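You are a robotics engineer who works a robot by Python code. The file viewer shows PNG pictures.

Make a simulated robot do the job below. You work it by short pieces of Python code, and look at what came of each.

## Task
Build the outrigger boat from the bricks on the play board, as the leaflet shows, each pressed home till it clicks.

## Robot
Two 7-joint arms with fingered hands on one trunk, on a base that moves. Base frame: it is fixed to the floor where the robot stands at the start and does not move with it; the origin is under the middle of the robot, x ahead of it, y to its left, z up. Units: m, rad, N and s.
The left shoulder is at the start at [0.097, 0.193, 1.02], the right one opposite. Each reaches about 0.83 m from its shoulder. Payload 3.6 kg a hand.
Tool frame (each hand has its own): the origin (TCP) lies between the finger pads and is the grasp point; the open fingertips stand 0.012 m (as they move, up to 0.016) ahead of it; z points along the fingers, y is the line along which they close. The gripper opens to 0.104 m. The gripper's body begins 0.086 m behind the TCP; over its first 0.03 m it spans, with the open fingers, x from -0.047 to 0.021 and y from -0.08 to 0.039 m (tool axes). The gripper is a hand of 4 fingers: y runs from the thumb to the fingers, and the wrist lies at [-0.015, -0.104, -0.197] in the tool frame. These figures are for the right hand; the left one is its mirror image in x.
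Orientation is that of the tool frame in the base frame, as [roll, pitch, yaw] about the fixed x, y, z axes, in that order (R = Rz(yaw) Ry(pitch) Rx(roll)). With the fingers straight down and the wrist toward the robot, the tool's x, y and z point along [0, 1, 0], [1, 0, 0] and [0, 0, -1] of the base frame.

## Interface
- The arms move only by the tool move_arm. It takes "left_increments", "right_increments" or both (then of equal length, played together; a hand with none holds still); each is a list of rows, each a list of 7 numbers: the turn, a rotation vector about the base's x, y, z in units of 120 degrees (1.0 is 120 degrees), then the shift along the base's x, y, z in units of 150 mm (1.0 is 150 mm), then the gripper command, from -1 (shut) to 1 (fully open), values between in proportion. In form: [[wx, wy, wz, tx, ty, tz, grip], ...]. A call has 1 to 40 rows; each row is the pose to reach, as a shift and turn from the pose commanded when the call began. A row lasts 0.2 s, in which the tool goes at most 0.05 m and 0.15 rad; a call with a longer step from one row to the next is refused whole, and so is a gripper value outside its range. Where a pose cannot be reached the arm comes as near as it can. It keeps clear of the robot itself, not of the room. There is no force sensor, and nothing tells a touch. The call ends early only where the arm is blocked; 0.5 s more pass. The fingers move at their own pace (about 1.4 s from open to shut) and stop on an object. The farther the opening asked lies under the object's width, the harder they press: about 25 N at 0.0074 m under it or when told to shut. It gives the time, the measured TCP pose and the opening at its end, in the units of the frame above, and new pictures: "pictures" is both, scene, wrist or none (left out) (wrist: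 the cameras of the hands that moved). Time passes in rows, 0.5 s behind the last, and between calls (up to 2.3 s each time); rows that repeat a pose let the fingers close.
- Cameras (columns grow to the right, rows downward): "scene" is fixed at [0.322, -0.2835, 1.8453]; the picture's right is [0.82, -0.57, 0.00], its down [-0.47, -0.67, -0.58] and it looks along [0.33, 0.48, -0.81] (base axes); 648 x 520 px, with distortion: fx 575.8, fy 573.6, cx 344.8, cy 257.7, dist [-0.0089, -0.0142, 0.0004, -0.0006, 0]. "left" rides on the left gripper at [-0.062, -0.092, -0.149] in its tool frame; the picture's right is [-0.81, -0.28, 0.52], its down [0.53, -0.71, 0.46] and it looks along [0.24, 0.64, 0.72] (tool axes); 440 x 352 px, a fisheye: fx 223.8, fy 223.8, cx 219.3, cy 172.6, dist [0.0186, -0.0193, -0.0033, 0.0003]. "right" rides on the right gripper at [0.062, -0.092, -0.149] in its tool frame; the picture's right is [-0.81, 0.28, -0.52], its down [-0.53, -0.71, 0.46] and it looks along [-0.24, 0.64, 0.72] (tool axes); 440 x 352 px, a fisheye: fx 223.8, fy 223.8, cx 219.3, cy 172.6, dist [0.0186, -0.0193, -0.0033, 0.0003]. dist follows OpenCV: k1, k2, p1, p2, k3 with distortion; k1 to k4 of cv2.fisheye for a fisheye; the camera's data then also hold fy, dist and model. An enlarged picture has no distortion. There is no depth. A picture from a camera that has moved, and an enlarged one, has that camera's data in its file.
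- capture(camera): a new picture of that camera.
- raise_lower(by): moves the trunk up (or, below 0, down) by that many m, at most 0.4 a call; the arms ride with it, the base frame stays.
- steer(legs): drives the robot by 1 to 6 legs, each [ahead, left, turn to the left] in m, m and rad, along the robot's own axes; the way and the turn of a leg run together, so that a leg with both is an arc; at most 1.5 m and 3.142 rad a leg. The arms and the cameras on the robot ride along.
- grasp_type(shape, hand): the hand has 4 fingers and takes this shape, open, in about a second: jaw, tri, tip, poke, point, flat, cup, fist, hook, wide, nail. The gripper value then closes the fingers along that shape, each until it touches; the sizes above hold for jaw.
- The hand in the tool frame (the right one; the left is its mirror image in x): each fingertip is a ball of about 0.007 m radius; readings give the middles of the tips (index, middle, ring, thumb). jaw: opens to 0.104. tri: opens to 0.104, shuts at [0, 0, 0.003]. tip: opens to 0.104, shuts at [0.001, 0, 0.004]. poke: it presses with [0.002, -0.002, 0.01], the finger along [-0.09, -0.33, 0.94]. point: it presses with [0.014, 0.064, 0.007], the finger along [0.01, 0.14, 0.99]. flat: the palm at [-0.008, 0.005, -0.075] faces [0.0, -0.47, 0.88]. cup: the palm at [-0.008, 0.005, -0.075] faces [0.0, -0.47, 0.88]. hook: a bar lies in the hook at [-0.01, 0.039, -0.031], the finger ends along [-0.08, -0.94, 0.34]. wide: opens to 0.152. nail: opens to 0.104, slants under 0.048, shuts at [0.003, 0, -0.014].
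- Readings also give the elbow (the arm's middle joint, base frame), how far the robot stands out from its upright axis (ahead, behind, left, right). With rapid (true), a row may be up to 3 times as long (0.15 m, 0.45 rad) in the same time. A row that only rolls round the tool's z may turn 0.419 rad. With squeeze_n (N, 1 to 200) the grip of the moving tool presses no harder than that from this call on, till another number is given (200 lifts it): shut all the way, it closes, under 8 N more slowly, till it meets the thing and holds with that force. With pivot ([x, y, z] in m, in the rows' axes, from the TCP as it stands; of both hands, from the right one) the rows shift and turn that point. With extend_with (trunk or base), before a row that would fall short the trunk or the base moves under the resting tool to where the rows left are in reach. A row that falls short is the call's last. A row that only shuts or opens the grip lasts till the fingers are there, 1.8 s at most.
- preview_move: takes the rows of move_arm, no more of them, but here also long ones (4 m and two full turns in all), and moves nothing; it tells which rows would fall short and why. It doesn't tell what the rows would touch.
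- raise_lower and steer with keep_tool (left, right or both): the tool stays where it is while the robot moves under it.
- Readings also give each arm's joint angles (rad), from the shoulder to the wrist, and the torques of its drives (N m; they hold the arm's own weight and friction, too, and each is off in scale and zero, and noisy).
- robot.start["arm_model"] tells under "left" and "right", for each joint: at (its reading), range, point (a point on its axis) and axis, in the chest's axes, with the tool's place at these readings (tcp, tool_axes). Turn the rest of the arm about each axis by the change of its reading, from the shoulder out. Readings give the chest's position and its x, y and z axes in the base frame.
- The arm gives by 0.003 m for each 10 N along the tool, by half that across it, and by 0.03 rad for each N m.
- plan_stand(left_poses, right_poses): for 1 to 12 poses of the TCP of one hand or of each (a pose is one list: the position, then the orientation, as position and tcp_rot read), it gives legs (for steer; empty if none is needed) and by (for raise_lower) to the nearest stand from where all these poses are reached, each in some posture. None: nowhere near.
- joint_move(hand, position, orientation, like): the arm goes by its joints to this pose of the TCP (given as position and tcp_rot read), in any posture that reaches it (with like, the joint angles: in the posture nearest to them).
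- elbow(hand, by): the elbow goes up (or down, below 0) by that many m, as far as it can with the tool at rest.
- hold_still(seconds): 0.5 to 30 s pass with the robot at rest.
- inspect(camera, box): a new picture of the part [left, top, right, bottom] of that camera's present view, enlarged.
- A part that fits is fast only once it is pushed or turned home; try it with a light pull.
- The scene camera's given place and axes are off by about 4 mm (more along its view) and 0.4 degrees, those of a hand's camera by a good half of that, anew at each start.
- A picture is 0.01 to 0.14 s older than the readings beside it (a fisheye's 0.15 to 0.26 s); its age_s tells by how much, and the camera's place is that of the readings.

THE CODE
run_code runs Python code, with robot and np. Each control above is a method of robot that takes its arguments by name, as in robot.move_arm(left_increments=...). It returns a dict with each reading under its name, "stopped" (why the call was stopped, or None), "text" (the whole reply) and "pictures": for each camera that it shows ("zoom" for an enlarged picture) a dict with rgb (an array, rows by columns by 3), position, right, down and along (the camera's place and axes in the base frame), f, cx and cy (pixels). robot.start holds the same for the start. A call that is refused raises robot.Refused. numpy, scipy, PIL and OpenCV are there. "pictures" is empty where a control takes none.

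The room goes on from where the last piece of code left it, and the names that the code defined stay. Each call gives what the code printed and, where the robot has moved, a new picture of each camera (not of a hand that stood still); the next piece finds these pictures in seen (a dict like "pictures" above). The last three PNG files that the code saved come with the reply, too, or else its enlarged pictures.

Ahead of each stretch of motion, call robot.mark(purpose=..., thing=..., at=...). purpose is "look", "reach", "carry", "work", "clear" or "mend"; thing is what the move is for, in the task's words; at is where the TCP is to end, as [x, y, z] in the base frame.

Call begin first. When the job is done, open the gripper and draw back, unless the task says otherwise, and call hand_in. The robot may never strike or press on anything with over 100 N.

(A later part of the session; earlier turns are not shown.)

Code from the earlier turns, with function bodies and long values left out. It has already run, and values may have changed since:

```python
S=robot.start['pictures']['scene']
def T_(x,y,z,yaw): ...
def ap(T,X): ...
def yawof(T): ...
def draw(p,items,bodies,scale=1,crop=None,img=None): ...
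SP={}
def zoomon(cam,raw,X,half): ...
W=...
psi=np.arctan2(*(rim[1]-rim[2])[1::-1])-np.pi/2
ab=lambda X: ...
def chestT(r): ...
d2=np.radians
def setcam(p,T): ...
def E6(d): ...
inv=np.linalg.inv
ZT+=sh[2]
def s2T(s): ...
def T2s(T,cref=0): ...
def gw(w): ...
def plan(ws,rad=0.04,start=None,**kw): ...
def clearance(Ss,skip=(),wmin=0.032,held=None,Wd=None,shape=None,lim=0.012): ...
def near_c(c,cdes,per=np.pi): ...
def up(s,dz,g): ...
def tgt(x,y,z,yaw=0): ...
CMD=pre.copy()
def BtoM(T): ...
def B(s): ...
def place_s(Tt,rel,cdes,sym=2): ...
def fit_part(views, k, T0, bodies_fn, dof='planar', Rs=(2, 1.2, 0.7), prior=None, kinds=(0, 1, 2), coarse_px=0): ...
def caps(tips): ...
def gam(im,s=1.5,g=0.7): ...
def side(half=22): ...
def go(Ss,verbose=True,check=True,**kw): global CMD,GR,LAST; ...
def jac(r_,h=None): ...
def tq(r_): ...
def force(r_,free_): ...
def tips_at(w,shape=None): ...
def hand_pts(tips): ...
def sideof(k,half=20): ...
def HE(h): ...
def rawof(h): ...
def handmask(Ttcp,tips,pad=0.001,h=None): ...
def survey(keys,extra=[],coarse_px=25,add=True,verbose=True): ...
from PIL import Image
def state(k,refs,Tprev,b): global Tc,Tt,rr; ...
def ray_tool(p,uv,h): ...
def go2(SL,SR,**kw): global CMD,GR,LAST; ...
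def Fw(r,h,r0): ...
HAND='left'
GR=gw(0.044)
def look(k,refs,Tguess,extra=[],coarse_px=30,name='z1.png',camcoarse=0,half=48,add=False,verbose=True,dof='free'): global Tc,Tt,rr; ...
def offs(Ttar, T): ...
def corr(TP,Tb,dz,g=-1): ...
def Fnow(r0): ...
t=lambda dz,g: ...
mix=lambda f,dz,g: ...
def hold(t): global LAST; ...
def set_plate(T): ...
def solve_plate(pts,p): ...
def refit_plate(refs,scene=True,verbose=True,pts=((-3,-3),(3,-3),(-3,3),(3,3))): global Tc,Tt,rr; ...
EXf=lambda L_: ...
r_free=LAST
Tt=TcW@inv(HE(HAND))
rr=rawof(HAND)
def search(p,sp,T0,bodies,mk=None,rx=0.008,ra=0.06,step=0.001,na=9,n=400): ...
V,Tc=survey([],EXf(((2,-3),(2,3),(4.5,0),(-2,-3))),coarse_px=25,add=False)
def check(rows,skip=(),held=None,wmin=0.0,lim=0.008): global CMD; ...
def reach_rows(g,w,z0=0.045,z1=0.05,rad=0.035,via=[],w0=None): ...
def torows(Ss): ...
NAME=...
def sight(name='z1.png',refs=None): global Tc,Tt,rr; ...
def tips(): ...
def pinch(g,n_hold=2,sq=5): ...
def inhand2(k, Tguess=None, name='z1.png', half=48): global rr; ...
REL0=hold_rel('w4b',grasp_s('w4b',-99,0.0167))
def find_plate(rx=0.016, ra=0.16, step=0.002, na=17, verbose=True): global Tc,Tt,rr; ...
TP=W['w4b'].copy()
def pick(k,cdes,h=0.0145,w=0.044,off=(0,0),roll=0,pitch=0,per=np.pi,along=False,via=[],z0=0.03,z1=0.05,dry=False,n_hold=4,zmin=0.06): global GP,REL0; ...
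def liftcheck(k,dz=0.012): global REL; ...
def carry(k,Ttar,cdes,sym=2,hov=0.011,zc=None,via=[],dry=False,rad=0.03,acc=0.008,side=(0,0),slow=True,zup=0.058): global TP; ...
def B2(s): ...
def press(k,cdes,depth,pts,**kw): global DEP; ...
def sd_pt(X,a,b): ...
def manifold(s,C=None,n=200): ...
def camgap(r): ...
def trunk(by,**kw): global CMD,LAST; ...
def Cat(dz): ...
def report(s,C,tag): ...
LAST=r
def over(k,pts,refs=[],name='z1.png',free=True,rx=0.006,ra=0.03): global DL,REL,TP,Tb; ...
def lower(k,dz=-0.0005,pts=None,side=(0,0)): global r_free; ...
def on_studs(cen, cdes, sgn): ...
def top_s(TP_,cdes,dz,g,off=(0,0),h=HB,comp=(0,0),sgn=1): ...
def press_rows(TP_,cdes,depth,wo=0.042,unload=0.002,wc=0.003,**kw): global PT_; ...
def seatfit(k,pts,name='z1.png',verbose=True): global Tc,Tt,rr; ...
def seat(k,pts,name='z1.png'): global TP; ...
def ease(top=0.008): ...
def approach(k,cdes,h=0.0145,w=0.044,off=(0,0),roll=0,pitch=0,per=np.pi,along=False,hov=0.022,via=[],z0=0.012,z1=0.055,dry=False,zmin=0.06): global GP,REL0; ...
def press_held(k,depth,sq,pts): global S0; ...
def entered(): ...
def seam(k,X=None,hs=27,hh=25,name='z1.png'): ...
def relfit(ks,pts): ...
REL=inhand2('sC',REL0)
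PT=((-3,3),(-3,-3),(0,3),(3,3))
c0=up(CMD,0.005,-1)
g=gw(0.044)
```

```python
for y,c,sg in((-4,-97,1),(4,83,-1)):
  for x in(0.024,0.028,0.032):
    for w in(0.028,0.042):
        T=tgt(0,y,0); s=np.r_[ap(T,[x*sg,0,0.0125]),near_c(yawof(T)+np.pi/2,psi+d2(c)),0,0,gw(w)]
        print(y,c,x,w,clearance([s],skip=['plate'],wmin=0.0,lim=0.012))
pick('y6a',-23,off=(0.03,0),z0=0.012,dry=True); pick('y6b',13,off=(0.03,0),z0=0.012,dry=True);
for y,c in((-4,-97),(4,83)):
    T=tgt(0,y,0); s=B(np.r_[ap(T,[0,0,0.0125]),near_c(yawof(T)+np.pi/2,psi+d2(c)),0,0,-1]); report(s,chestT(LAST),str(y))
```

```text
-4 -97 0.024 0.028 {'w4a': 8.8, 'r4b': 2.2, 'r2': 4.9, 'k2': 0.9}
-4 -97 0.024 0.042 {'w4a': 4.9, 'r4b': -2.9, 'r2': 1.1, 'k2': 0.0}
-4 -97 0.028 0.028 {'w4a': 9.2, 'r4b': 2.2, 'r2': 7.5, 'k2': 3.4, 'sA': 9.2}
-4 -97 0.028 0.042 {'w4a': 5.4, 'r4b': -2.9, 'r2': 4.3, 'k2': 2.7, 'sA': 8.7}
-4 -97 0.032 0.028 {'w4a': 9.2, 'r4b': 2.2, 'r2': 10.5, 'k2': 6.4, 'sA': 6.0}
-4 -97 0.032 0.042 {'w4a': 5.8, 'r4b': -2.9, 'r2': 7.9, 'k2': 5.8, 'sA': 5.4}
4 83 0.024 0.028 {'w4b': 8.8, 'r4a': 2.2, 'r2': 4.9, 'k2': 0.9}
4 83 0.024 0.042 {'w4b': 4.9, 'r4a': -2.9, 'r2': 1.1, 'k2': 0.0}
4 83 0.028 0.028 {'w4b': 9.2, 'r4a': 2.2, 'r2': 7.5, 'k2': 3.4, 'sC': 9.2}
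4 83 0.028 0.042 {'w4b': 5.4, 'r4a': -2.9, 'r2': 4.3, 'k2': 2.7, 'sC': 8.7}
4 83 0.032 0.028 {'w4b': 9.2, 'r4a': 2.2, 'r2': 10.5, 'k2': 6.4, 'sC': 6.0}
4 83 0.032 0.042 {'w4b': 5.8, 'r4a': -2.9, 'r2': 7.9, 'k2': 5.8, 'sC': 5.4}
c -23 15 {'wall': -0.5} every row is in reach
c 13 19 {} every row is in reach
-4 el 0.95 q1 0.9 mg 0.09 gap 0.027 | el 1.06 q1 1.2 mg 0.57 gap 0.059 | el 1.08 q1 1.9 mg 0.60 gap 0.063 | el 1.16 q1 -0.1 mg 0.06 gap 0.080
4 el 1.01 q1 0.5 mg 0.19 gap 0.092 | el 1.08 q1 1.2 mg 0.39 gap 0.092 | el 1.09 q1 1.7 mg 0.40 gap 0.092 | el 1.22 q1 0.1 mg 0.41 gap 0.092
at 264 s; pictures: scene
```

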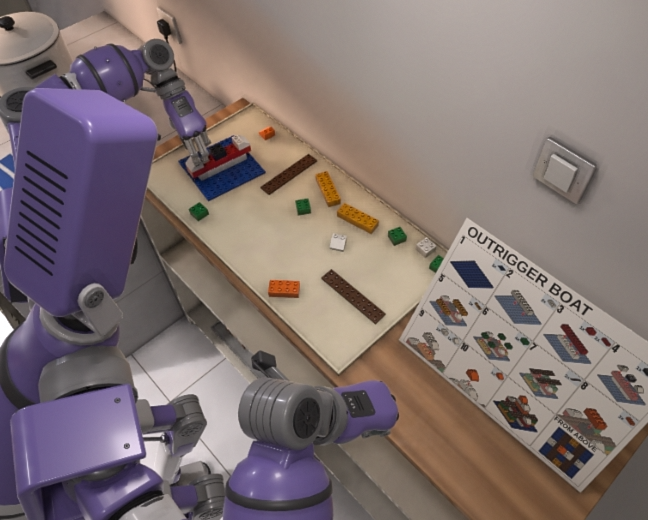

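```python
for w in(0.03,0.093,0.104):
    cs=caps(tips_at(w)); print(w,'finger',[(np.array(c[0])[1:]*1e3).round(0).tolist() for c in cs[:3]],(cs[2][1][1:]*1e3).round(0),'thumb',[(np.array(c[0])[1:]*1e3).round(0).tolist() for c in cs[9:12]],(cs[11][1][1:]*1e3).round(0))
for y in(-4,4):
    for w in(0.093,0.104):
        T=tgt(0,y,0); s=np.r_[ap(T,[0,0,0.0125]),near_c(yawof(T),psi+d2(-7)),0,0,gw(w)]
        print(y,w,clearance([s],skip=['plate'],wmin=0.0,lim=0.015))
for k,c in(('y6a',66),('y6a',-114),('y6b',-77),('y6b',103)):
    try: approach(k,c,h=0.0155,w=0.104,along=True,z0=0.012,dry=True)
    except Exception as e: print(e)
print([ (j['range']) for j in robot.start['arm_model']['left']['joints']] if 'joints' in robot.start['arm_model']['left'] else robot.start['arm_model']['left'].keys())
```

```text
0.03 finger [[28.0, -78.0], [39.0, -37.0], [34.0, -13.0]] [22.  3.] thumb [[-26.0, -86.0], [-39.0, -54.0], [-36.0, -21.0]] [-22.   3.]
0.093 finger [[28.0, -78.0], [48.0, -41.0], [54.0, -16.0]] [54.  3.] thumb [[-26.0, -86.0], [-45.0, -56.0], [-53.0, -25.0]] [-54.   3.]
0.104 finger [[28.0, -78.0], [45.0, -39.0], [54.0, -16.0]] [60.  3.] thumb [[-26.0, -86.0], [-42.0, -55.0], [-53.0, -24.0]] [-60.   3.]
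-4 0.093 {}
-4 0.104 {}
4 0.093 {}
4 0.104 {}
c 67 29 {'y6a': 1.8, 'y6b': 5.8} every row is in reach
c -113 16 {'wall': -41.5, 'y6a': 1.8, 'y6b': 0.3} left hand would fall short: row 10, 11, 12, 13, 14, 15 (row 10: the arm is stretched; short by 0.012 m and 0.017 rad; the last pose is in reach with the trunk moved by -0.1 m; with extend_with the robot looks for a place from which the rows are in reach)
c -77 18 {'y6a': 5.4, 'y6b': 1.8} every row is in reach
c 103 34 {'wall': -28.6, 'y6a': 1.5, 'y6b': 1.8} left hand would fall short: row 29, 30, 31, 32, 33 (row 29: the arm is stretched; short by 0.011 m and 0.035 rad; the last pose is in reach with the trunk moved by -0.05 m; with extend_with the robot looks for a place from which the rows are in reach)
dict_keys(['at', 'range', 'point', 'axis', 'slides', 'tcp', 'tool_axes'])
at 264 s; pictures: scene
```

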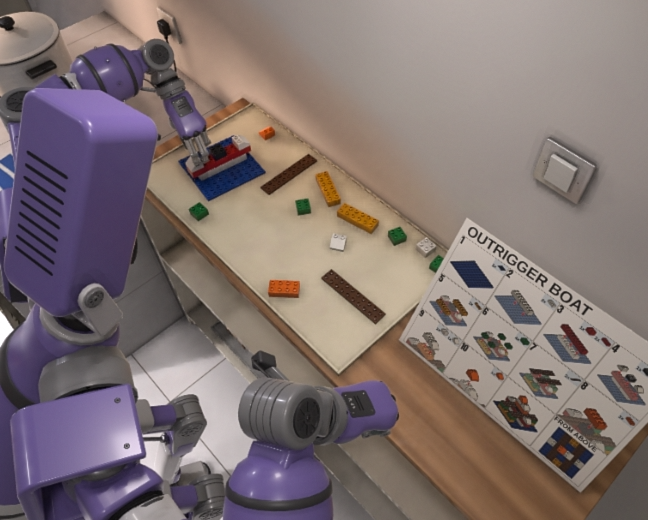

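```python
def carry(k,Ttar,cdes,sym=2,hov=0.011,zc=None,via=[],dry=False,rad=0.03,acc=0.008,side=(0,0),slow=True,zup=0.058):
    global TP
    sP,TP=place_s(Ttar,REL,cdes,sym)
    hv=B(up(sP,hov,-1)); hv[:3]+=W['plate'][:3,:3]@[side[0],side[1],0]; z1=max(hv[2]+0.024,ZT+0.055) if zc is None else ZT+zc
    pre=[up(CMD,.003,-1),up(CMD,.008,-1)] if slow else [np.r_[CMD,-1]]
    a=np.r_[CMD[:2],max(ZT+zup,min(z1,CMD[2]+0.05)),CMD[3:],-1]; b=np.r_[hv[:2],z1,hv[3:]]
    rows=plan([a]+via+[b,hv],rad,acc=acc,start=pre[-1],v0=0.006); rows=np.vstack(pre[:2*slow]+[rows,rows[-1:],rows[-1:]])
    fine=np.vstack([rows[i]+(rows[i+1]-rows[i])*f for i in range(2,len(rows)-1) for f in(0,.5)])
    cl=clearance([np.r_[T2s(BtoM(s2T(s)),s[3]),s[6]] for s in fine],skip=[k],held=(k,REL),wmin=LAST['left_width'],lim=0.008)
    print('c %.0f'%np.degrees(hv[3]-psi),'tilt',(hv[4:6]*1e3).round(0),len(rows),cl,check(rows)[2])
    if dry: return rows
    assert min(list(cl.values())+[1])>0
    robot.mark(purpose='carry',thing=NAME[k],at=[float(v) for v in B(sP)[:3]])
    while len(rows)>40: go(rows[:40]); rows=rows[40:]
    return go(rows)
approach('y6b',-77,h=0.0165,w=0.104,along=True,z0=0.012)
g=sight()
```

```text
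c -77 18 {'y6a': 5.4, 'y6b': 2.2} every row is in reach
n 17 err [-0.4  0.9  0.2 -0.   6.8 -1.6] w 0.0986 stop None q [1.93, 0.81, -1.34, 1.12, 1.85, -1.09, -0.81] el z 1.0489
y6b seen vs model [ 1.9 -0.1  0.3 -2.1 -0.5  3.2] med 0.28 444
grasp vs plan [-0.5  1.8  0.3  3.2 -0.  -0. ]
at 268 s; pictures: scene, left, z1.png
```

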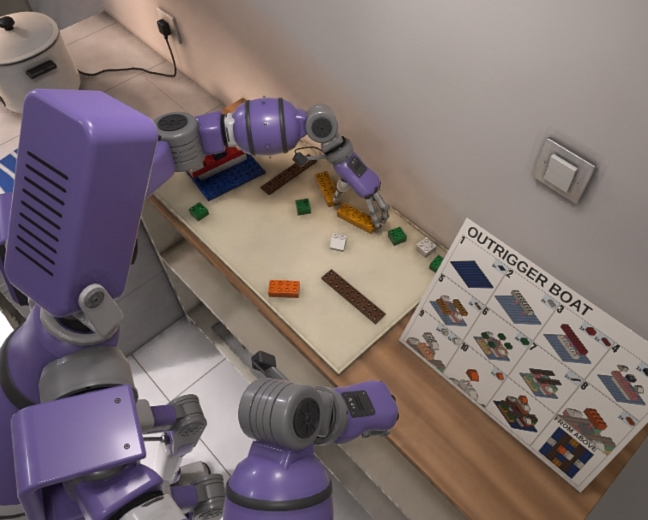

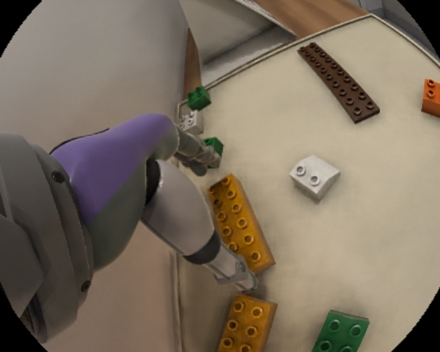

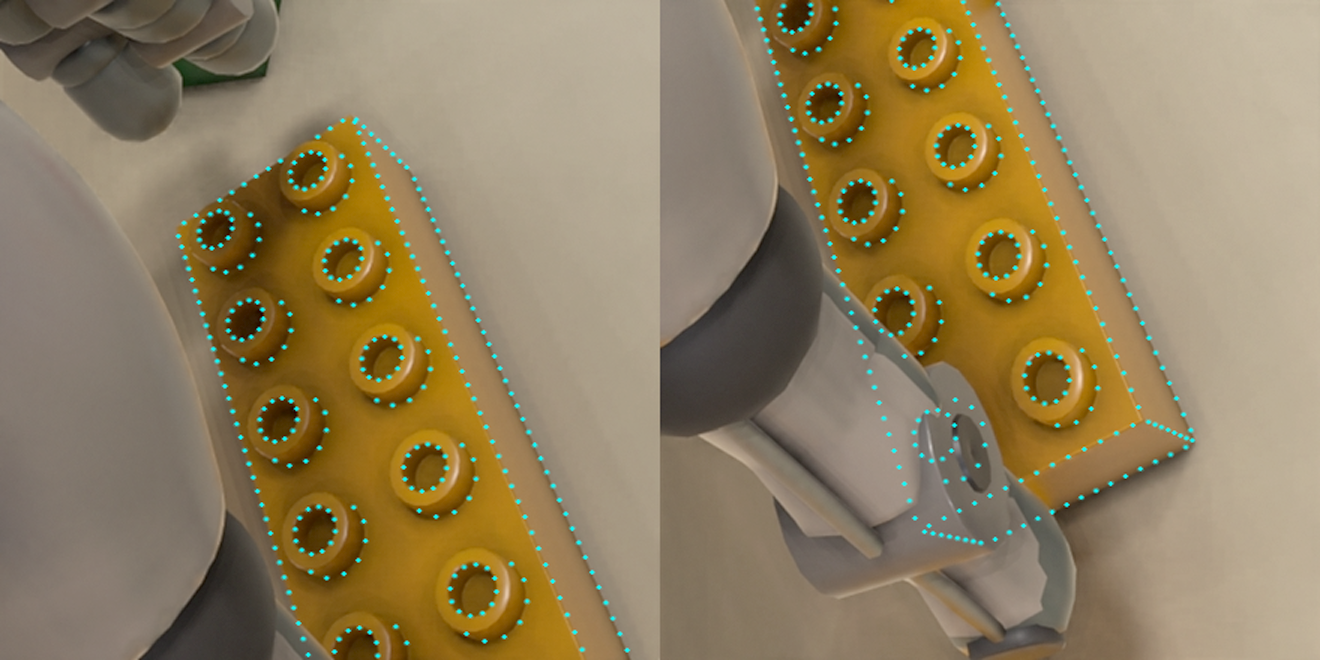

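```python
print(LAST['left_fingertips'])
r=robot.capture(camera='left'); print({k:r[k] for k in r if 'left_w' in k or 'left_fing' in k})
p=zoomon('scene',S,ap(W['y6b'],[0,0,0.03]),45); Image.fromarray(gam(p['rgb'])).resize((1296,1040)).save('z1.png')
```

```text
[[-0.0094, 0.0577, 0.0031], [0.0094, 0.059, 0.0036], [0.0249, -0.007, -0.056], [0.0002, -0.0602, 0.0014]]
{}
at 268 s; pictures: z1.png
```

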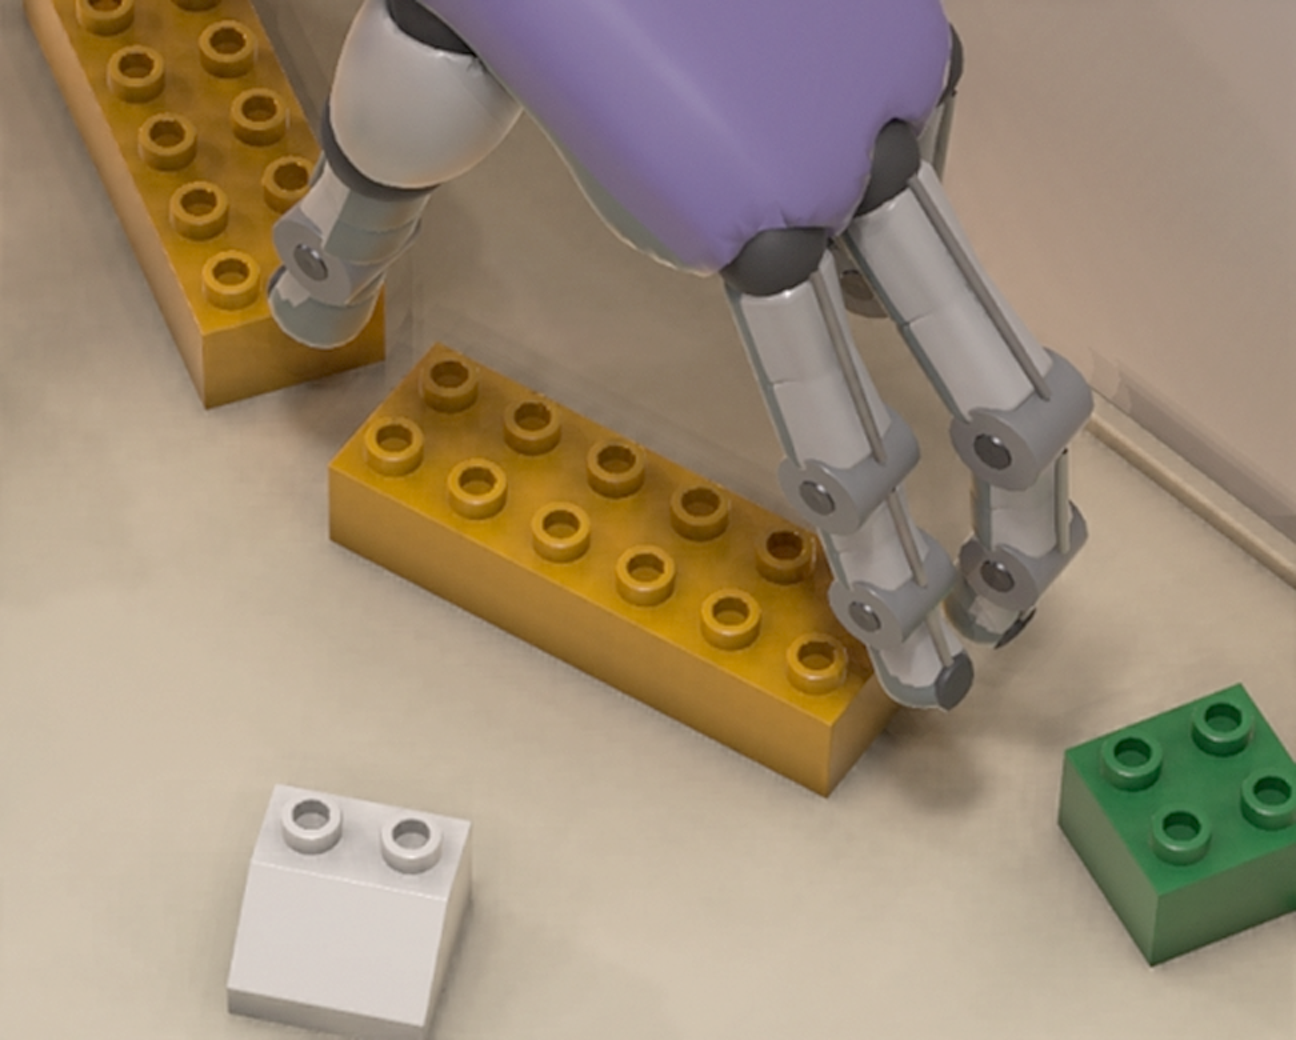

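```python
g2=g.copy(); g2[:3]+=s2T(g)[:3,1]*0.0014
pinch(g2,n_hold=3)
REL=inhand2('y6b',REL0)
carry('y6b',tgt(0,4,0),-7,sym=2,zup=0.07,zc=0.105,dry=True);
```

```text
n 8 err [-0.3  0.3  0.9 -3.2  6.8 -1.6] w 0.0892 stop None q [1.89, 0.8, -1.33, 1.1, 1.85, -1.06, -0.84] el z 1.0384
took 2.5 tips [[-9.9, 54.3, 4.1], [9.6, 53.5, 4.1], [-0.1, -52.0, 3.3]]
y6b in hand vs guess [-1.7  1.   1.1 29.7  4.7 -4.5] med 0.34 203 338 tips [[-52.7, 9.0, 12.8], [-51.8, -10.5, 13.4], [53.7, -0.3, 14.4]] z 0.3
c -7 tilt [30.  4.] 23 {'plate': 7.5} every row is in reach
at 270 s; pictures: scene, left, z1.png
```

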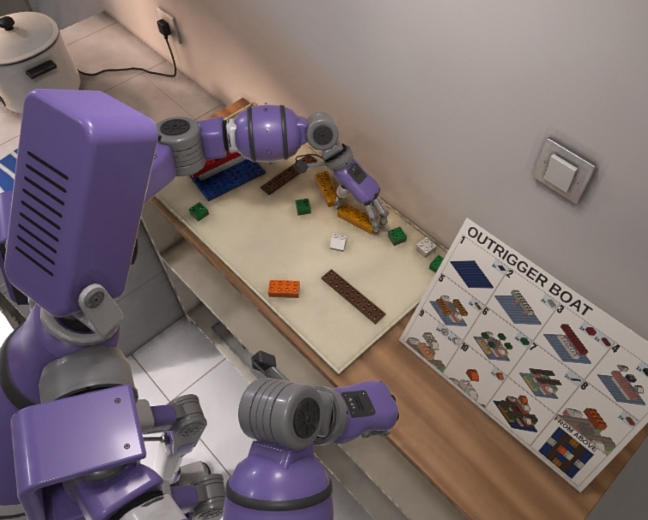

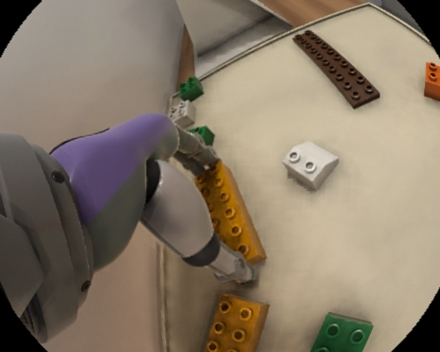

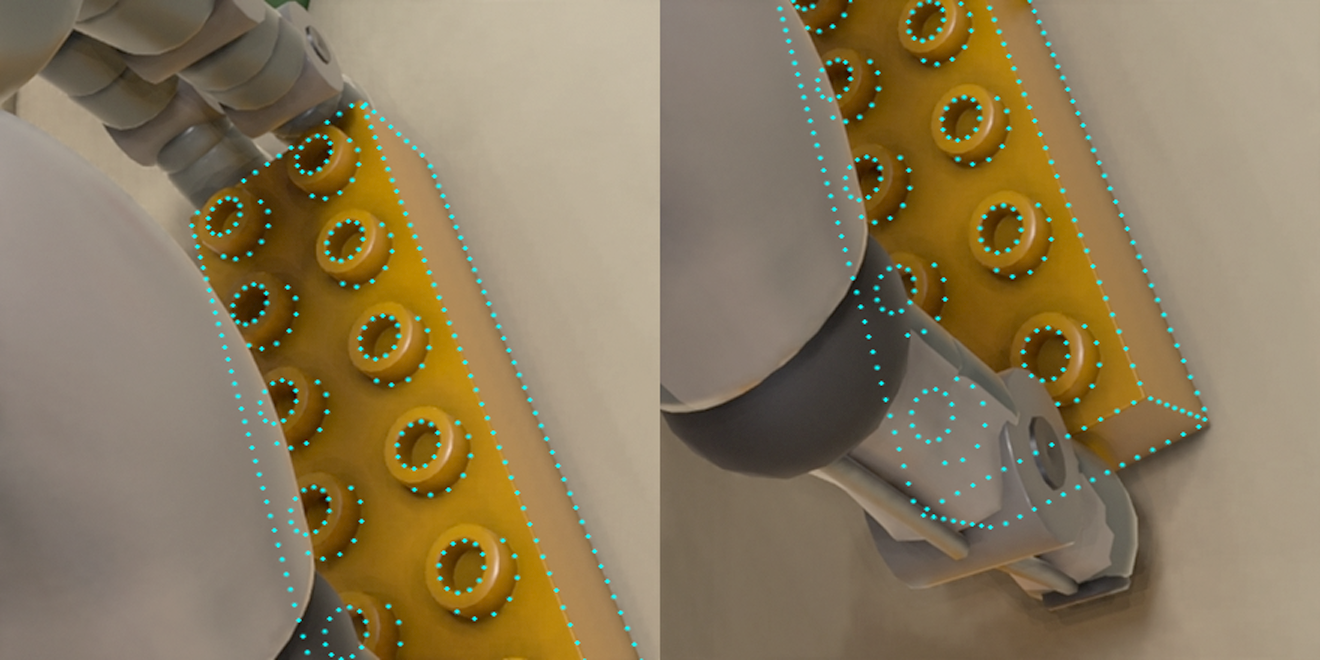

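```python
carry('y6b',tgt(0,4,0),-7,sym=2,zup=0.07,zc=0.105)
PT=((-3,-3),(0,-3),(3,-3),(-3,2),(1,2))
over('y6b',PT)
```

```text
c -7 tilt [30.  4.] 23 {'plate': 7.5} every row is in reach
n 23 err [-0.8 -0.2  0.9 -1.   1.3  1.1] w 0.0886 stop None q [1.89, 1.88, -1.57, 1.68, 1.57, -0.68, 0.03] el z 1.1105
plate moved [-1.5 -1.   0. ] score 1.46
y6b in hand vs guess [ 0.3  0.   0.7  4.  -8.2 -0.3] med 0.19 303 342 tips [[-52.9, 9.0, 12.5], [-52.0, -10.5, 13.2], [53.7, -0.1, 14.5]] z 18.6
survey med 0.29 1466 vs pred [ 0.5 -0.1  0.6  0.7 -1.1 -0.3]
y6b vs guess [ 0.2 -0.6 -0.6  1.7  0.7  1.2] sd [0.05 0.03 0.08 0.81 1.05 0.44] med 0.22 345 tips [[-53.0, 9.0, 12.4], [-52.1, -10.5, 13.1], [53.7, -0.2, 14.3]]
rel change [ 0.1  0.   0.1 -0.2 -0.3  0.3] OFF [ 0.1  1.4 11.9 -4.5  8.6 -0.1]
at 275 s; pictures: scene, left, z2.png, z1.png
```

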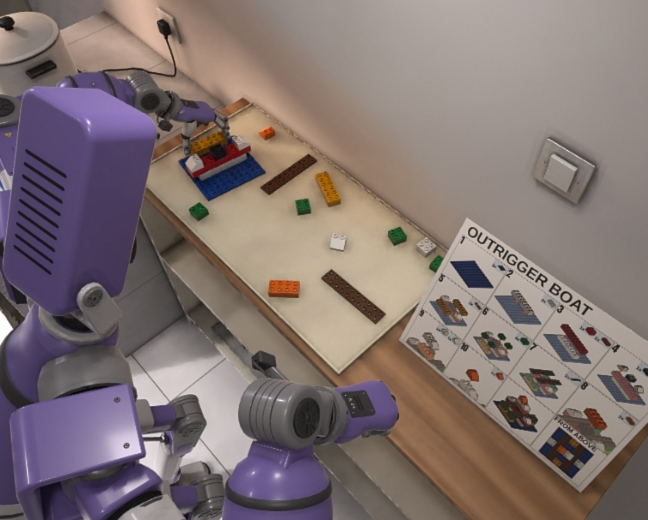

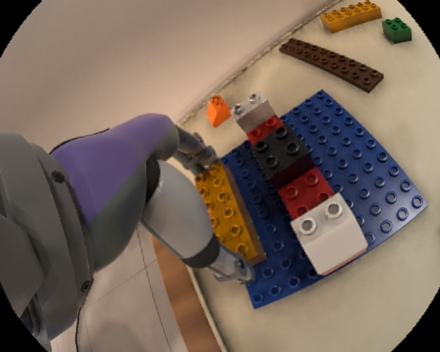

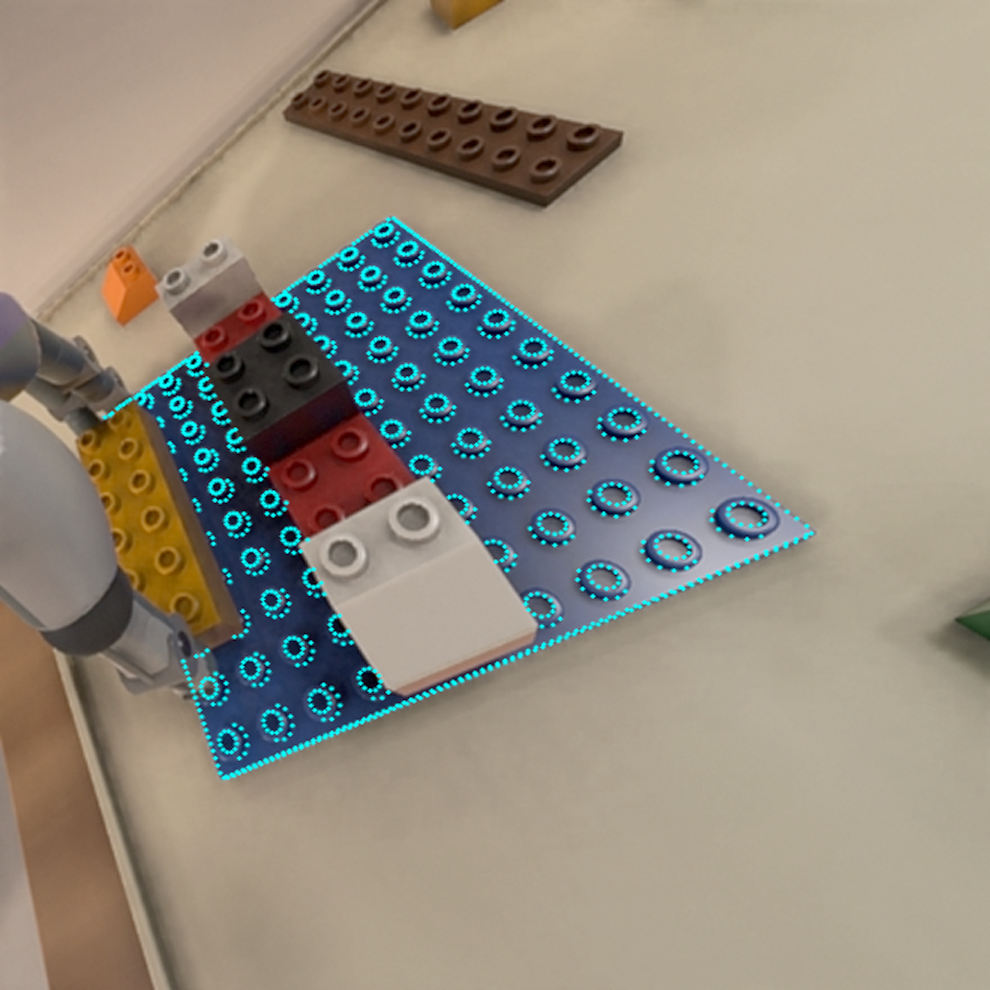

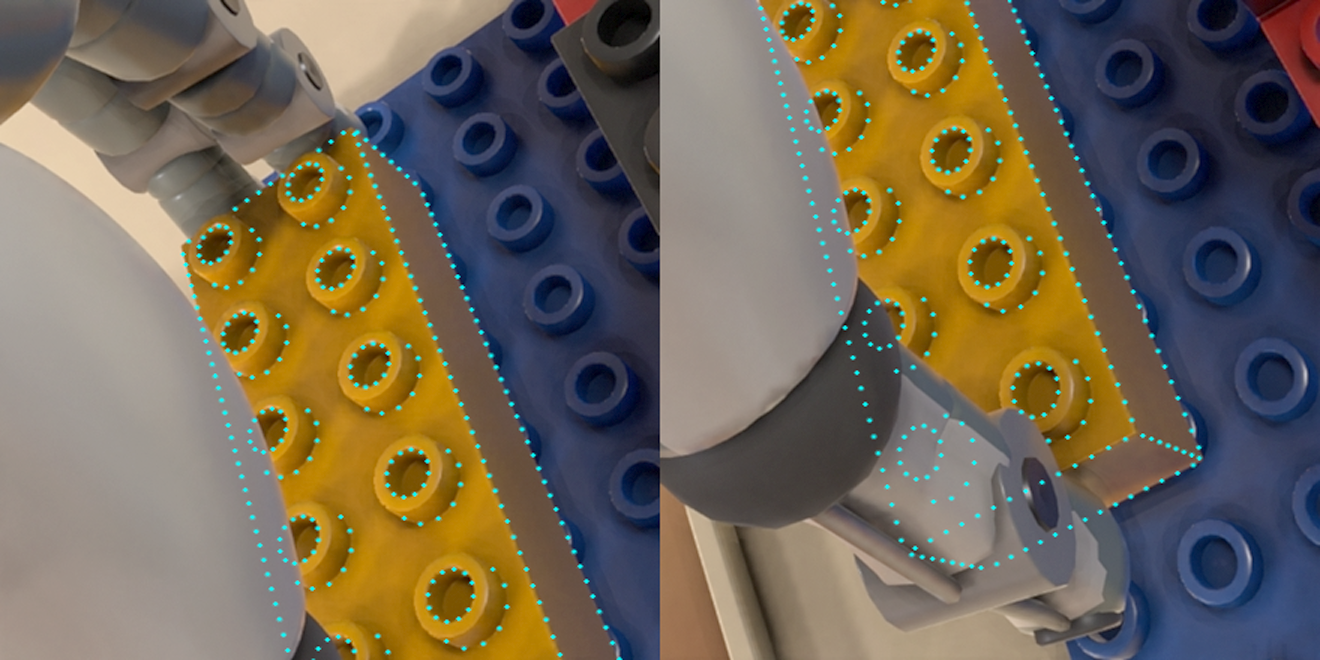

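```python
lower('y6b',dz=-0.001,pts=PT)
if entered():
    rows=press_rows(TP,-7,0.019,wo=0.104,unload=0.0025,sgn=1); print(check(rows[1:7],skip=['y6b'],lim=0.01))
    press('y6b',-7,0.019,PT,wo=0.104,unload=0.0025,sgn=1)
```

```text
n 8 err [ 1.9  0.8  3.8 -0.4 -1.2 -6.4] w 0.0889 stop None q [1.94, 1.88, -1.64, 1.69, 1.54, -0.65, 0.05] el z 1.1052
F [-2.4  0.4  7.5] [[-9.3, 54.3, 3.9], [9.6, 53.5, 4.1], [0.5, -53.7, 1.4]]
survey med 0.3 1354 vs pred [ 0.5  0.6  0.4  2.  -0.4 -2.9]
y6b vs guess [ 2.9  0.2  0.6 -4.8 -5.9 -0.5] sd [0.05 0.03 0.07 0.77 1.   0.42] med 0.13 342 tips [[-53.4, 8.6, 11.9], [-52.5, -10.3, 12.2], [54.7, -0.4, 13.5]]
rel change [ 0.5 -0.4  1.2 -7.2 -6.2 -1.4] OFF [ 0.1  0.1  3.3  4.3 -0.7 -0.9]
along the view [ 0.  -0.   3.5]
(6, {'plate': 3.3}, 'every row is in reach')
n 15 err [  2.3  -1.5  20.2  -3.6  -1.8 -14.3] w 0.0042 stop None q [1.89, 1.89, -1.56, 1.76, 1.32, -0.72, 0.47] el z 1.1149
took 11.3 F [-9.3 -4.4 39.6] [[-9.1, 8.6, 3.7], [9.3, 3.9, 2.4], [-0.1, -7.4, 0.8]]
plate moved [-1.  0. -5.] score 1.38
survey med 0.31 1345 vs pred [-0.4  0.8 -0.1  3.   0.3  1.7]
y6b SEAT [  0.3  -0.2   0.5 -46.5   1.9   0.3] sd z 0.15 104 211 tips [[-11.4, 13.8, 29.9], [-2.7, -3.0, 31.8], [6.3, 8.7, 32.7]]
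at 288 s; pictures: scene, left, z2.png, z1.png
```

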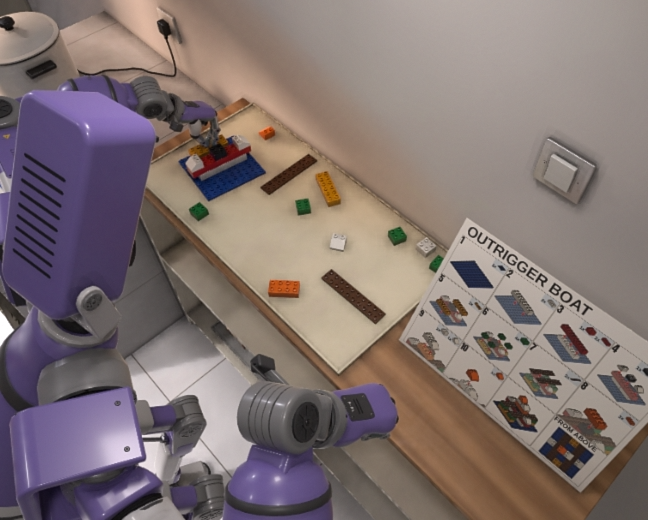

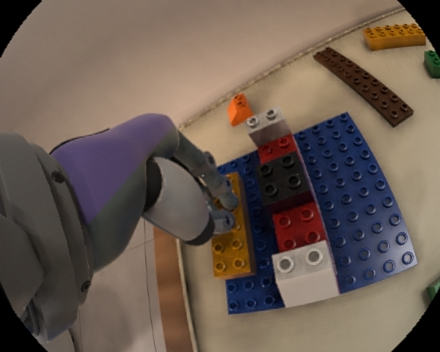

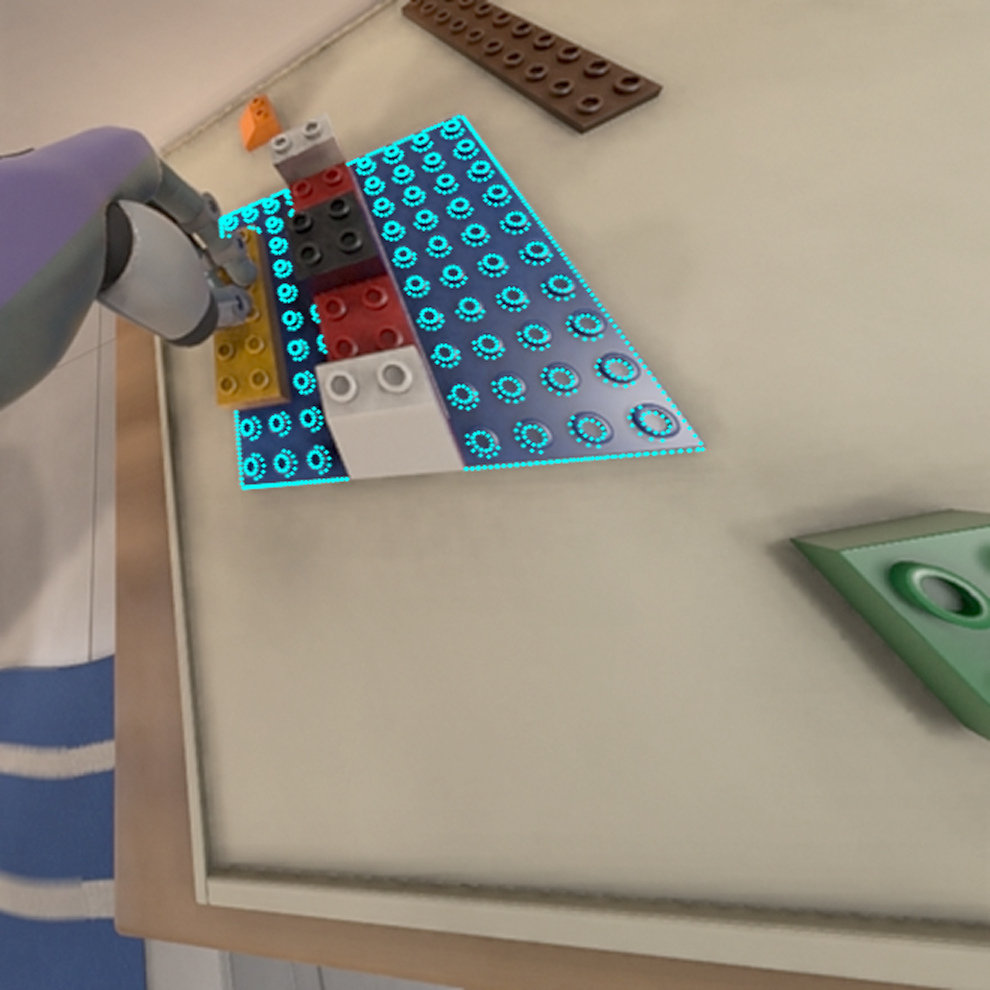

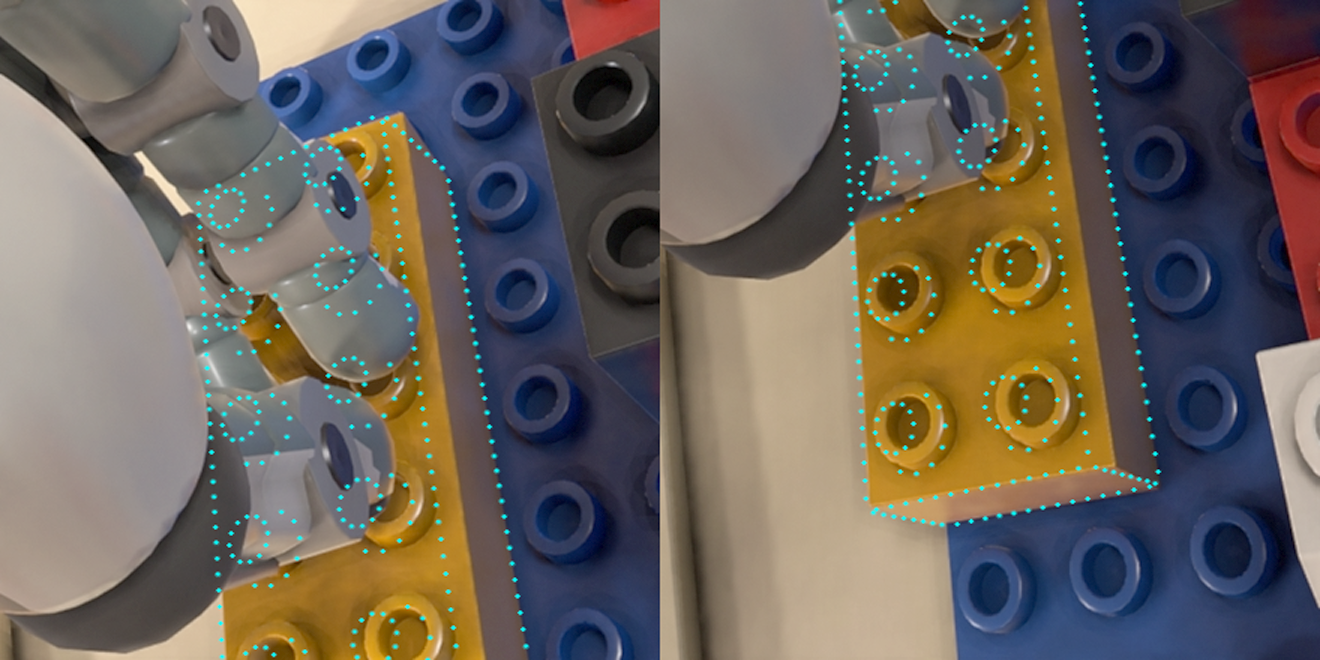

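```python
def freefit(k,pts,name='z1.png',tilts=((0,0),(0.08,0),(-0.08,0),(0,0.03),(0,-0.03))):
    global Tc,Tt,rr
    V,Tc=survey([],EXf(pts),coarse_px=25,add=False); Tt=Tc@inv(HE(HAND)); mk=handmask(Tt,LAST[HAND+'_fingertips'],0.002); rr=rawof(HAND)
    n=SP[k][0]; xs=[0] if n<=4 else np.linspace(-1,1,2 if n<=6 else 4)*(n*.008-.024)
    vs=[(setcam(zoomon(HAND,rr,ap(W[k],[x,0,.012]),45),Tc),mk) for x in xs]
    bf=lambda T:[(SP[j],T_(0,0,-0.001,0)@W[j]) for j in W if j!=k]+[(SP[k],T)]
    best=None
    for tx,ty in tilts:
      for dz in(0.0003,0.0017):
        T0=T_(0,0,dz,0)@W[k]@E6(np.array([0,0,0,tx,ty,0])); T,sd,r_=fit_part(vs,k,T0,bf,dof='free',Rs=(2,1.5,1,.7),prior=[.0006,.0006,.003,.1,.1,.01]); q=(abs(r_)<0.5).sum()
        if best is None or q>best[0]: best=(q,T,r_,sd)
    q,T,r_,sd=best; o=offs(W[k],T); Rp=W['plate'][:3,:3]
    print(k,'FREE',o.round(1),q,len(r_),'tips(plate axes)',((ap(Tt,np.array(LAST[HAND+'_fingertips']))-W[k][:3,3])@Rp*1e3).round(1)[[0,1,3]].tolist())
    if name: Image.fromarray(gam(np.hstack([draw(v[0],[(SP[k],T)],bf(T),2 if len(vs)==1 else 1) for v in vs]))).save(name)
    return T
T=freefit('y6b',PT)
seam('y6b',name='z2.png',hh=50)
```

```text
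survey med 0.3 1345 vs pred [-0.4  0.8 -0.1  3.   0.4  1.7]
y6b FREE [ 1.000e-01  2.000e-01  1.800e+00  1.199e+02 -2.300e+00 -1.300e+00] 211 254 tips(plate axes) [[11.8, -12.6, 30.9], [3.0, 4.3, 32.1], [-5.9, -7.4, 33.5]]
at 288 s; pictures: z1.png, z2.png
```

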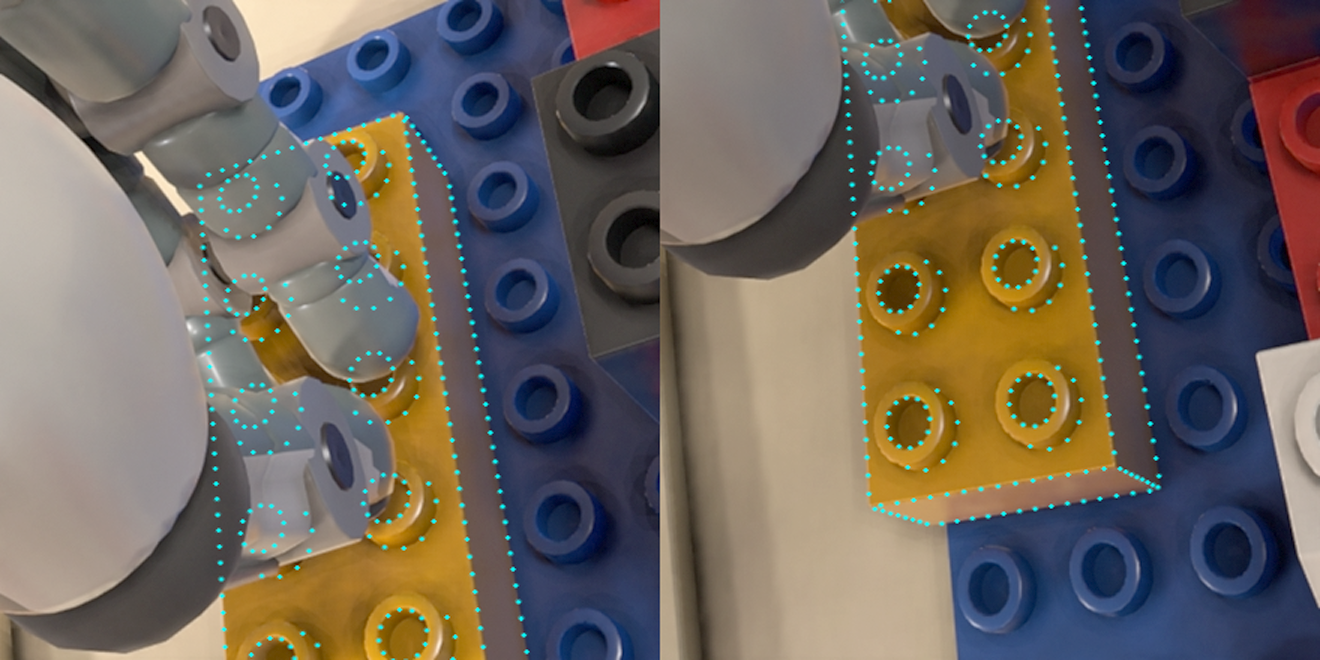

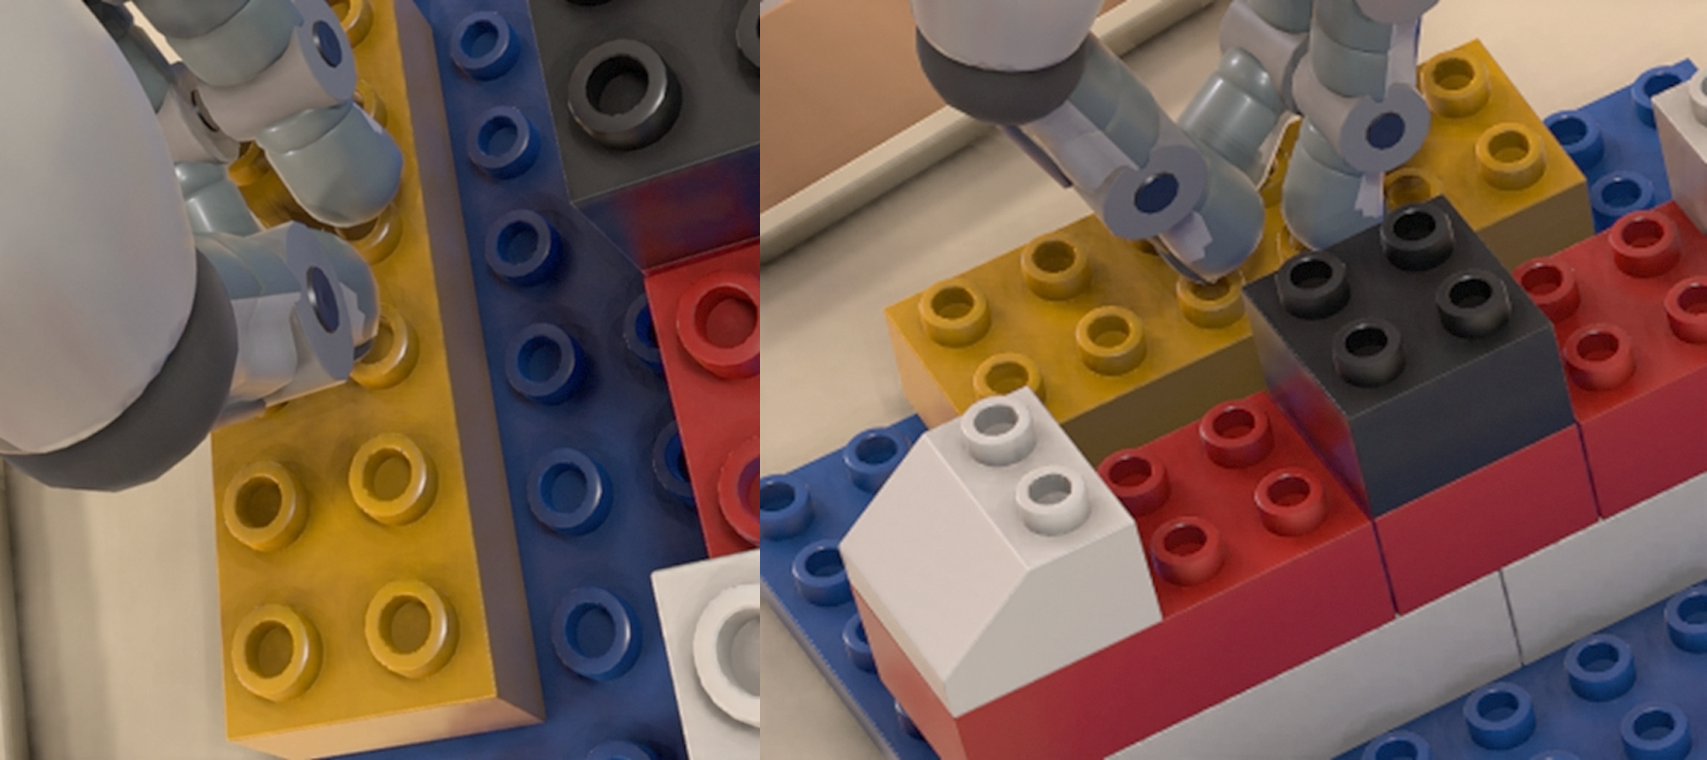

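```python
def repress(k,cdes,depth,pts,purpose='mend',wc=0.003,lift=0.007,shift=(0,0),dry=False,**kw):
    global PT_,DEP
    gc=gw(wc); pre=[PT_(z,GR) for z in(-DEP*.7,-DEP*.4,-DEP*.1,lift*.5,lift)]
    sv=np.r_[W['plate'][:3,:3]@[shift[0],shift[1],0],0,0,0,0]
    tab={z:top_s(TP,cdes,z,gc,**kw) for z in(0.02,-0.001,-0.03)}
    def t(dz,g):
        a,b=(0.02,-0.001) if dz>-0.001 else(-0.001,-0.03); o=tab[a]+(tab[b]-tab[a])*(dz-a)/(b-a); o[6]=g; return o+sv
    mid=plan([t(lift,gc)],start=pre[-1],v0=0.01,v1=0.004,acc=0.02)
    rows=pre+list(mid); z=0.002
    while z>-depth+0.002: rows.append(t(z,gc)); z-=0.0055
    rows+=[t(-depth,gc)]*4
    print(check(rows,skip=[k],lim=0.008))
    if dry: return rows
    PT_=t; DEP=depth
    robot.mark(purpose=purpose,thing=NAME[k],at=[float(v) for v in rows[-1][:3]])
    r=go(rows,squeeze_n=200); print('F',Fnow(r_free),tips())
repress('y6b',-7,0.019,PT,sgn=-1,lift=0.009,shift=(0,-0.0008),comp=(-0.002,0.003),dry=True);
print(on_studs(np.zeros(2),-7,-1),on_studs(np.zeros(2),-7,1))
```

```text
(19, {'plate': -0.4}, 'every row is in reach')
(array([-0.00022801,  0.00331968]), np.float64(-0.24434609527920614), np.float64(0.0028493094404160885)) (array([-0.00020897, -0.00339898]), np.float64(0.22689280275926285), np.float64(0.0027794501510849993))
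at 288 s; pictures: scene
```

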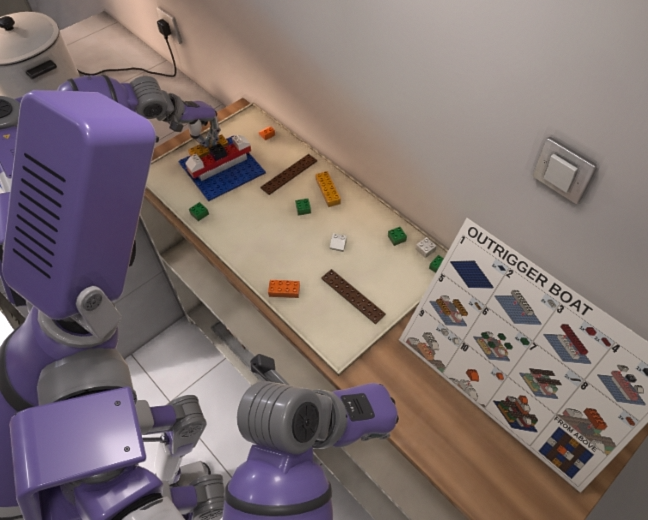

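```python
repress('y6b',-7,0.019,PT,sgn=-1,lift=0.009,shift=(0,-0.0012),comp=(-0.002,0.002))
find_plate(rx=0.007,ra=0.06,step=0.00175,na=7); TP=W['y6b'].copy()
T=freefit('y6b',PT)
```

```text
(19, {'plate': -0.4}, 'every row is in reach')
n 19 err [  1.1  -0.1  20.9   2.7   4.2 -16.3] w 0.0031 stop None q [1.96, 1.86, -1.61, 1.52, 1.95, -0.75, -0.52] el z 1.1043
F [-5.7  1.3 38.7] [[-9.1, 8.6, 3.7], [7.8, 8.0, 4.2], [1.0, -9.5, 2.9]]
plate moved [ 1.   1.8 10. ] score 1.42
survey med 0.22 1384 vs pred [ 0.8 -0.5  0.7 -0.1 -3.  -1.9]
y6b FREE [ 0.2 -0.  -0.4 -4.3 -0.4 -0.6] 210 279 tips(plate axes) [[6.8, -8.8, 30.9], [10.4, 7.8, 30.5], [-8.3, 5.5, 31.4]]
at 292 s; pictures: scene, left, z2.png, z1.png
```

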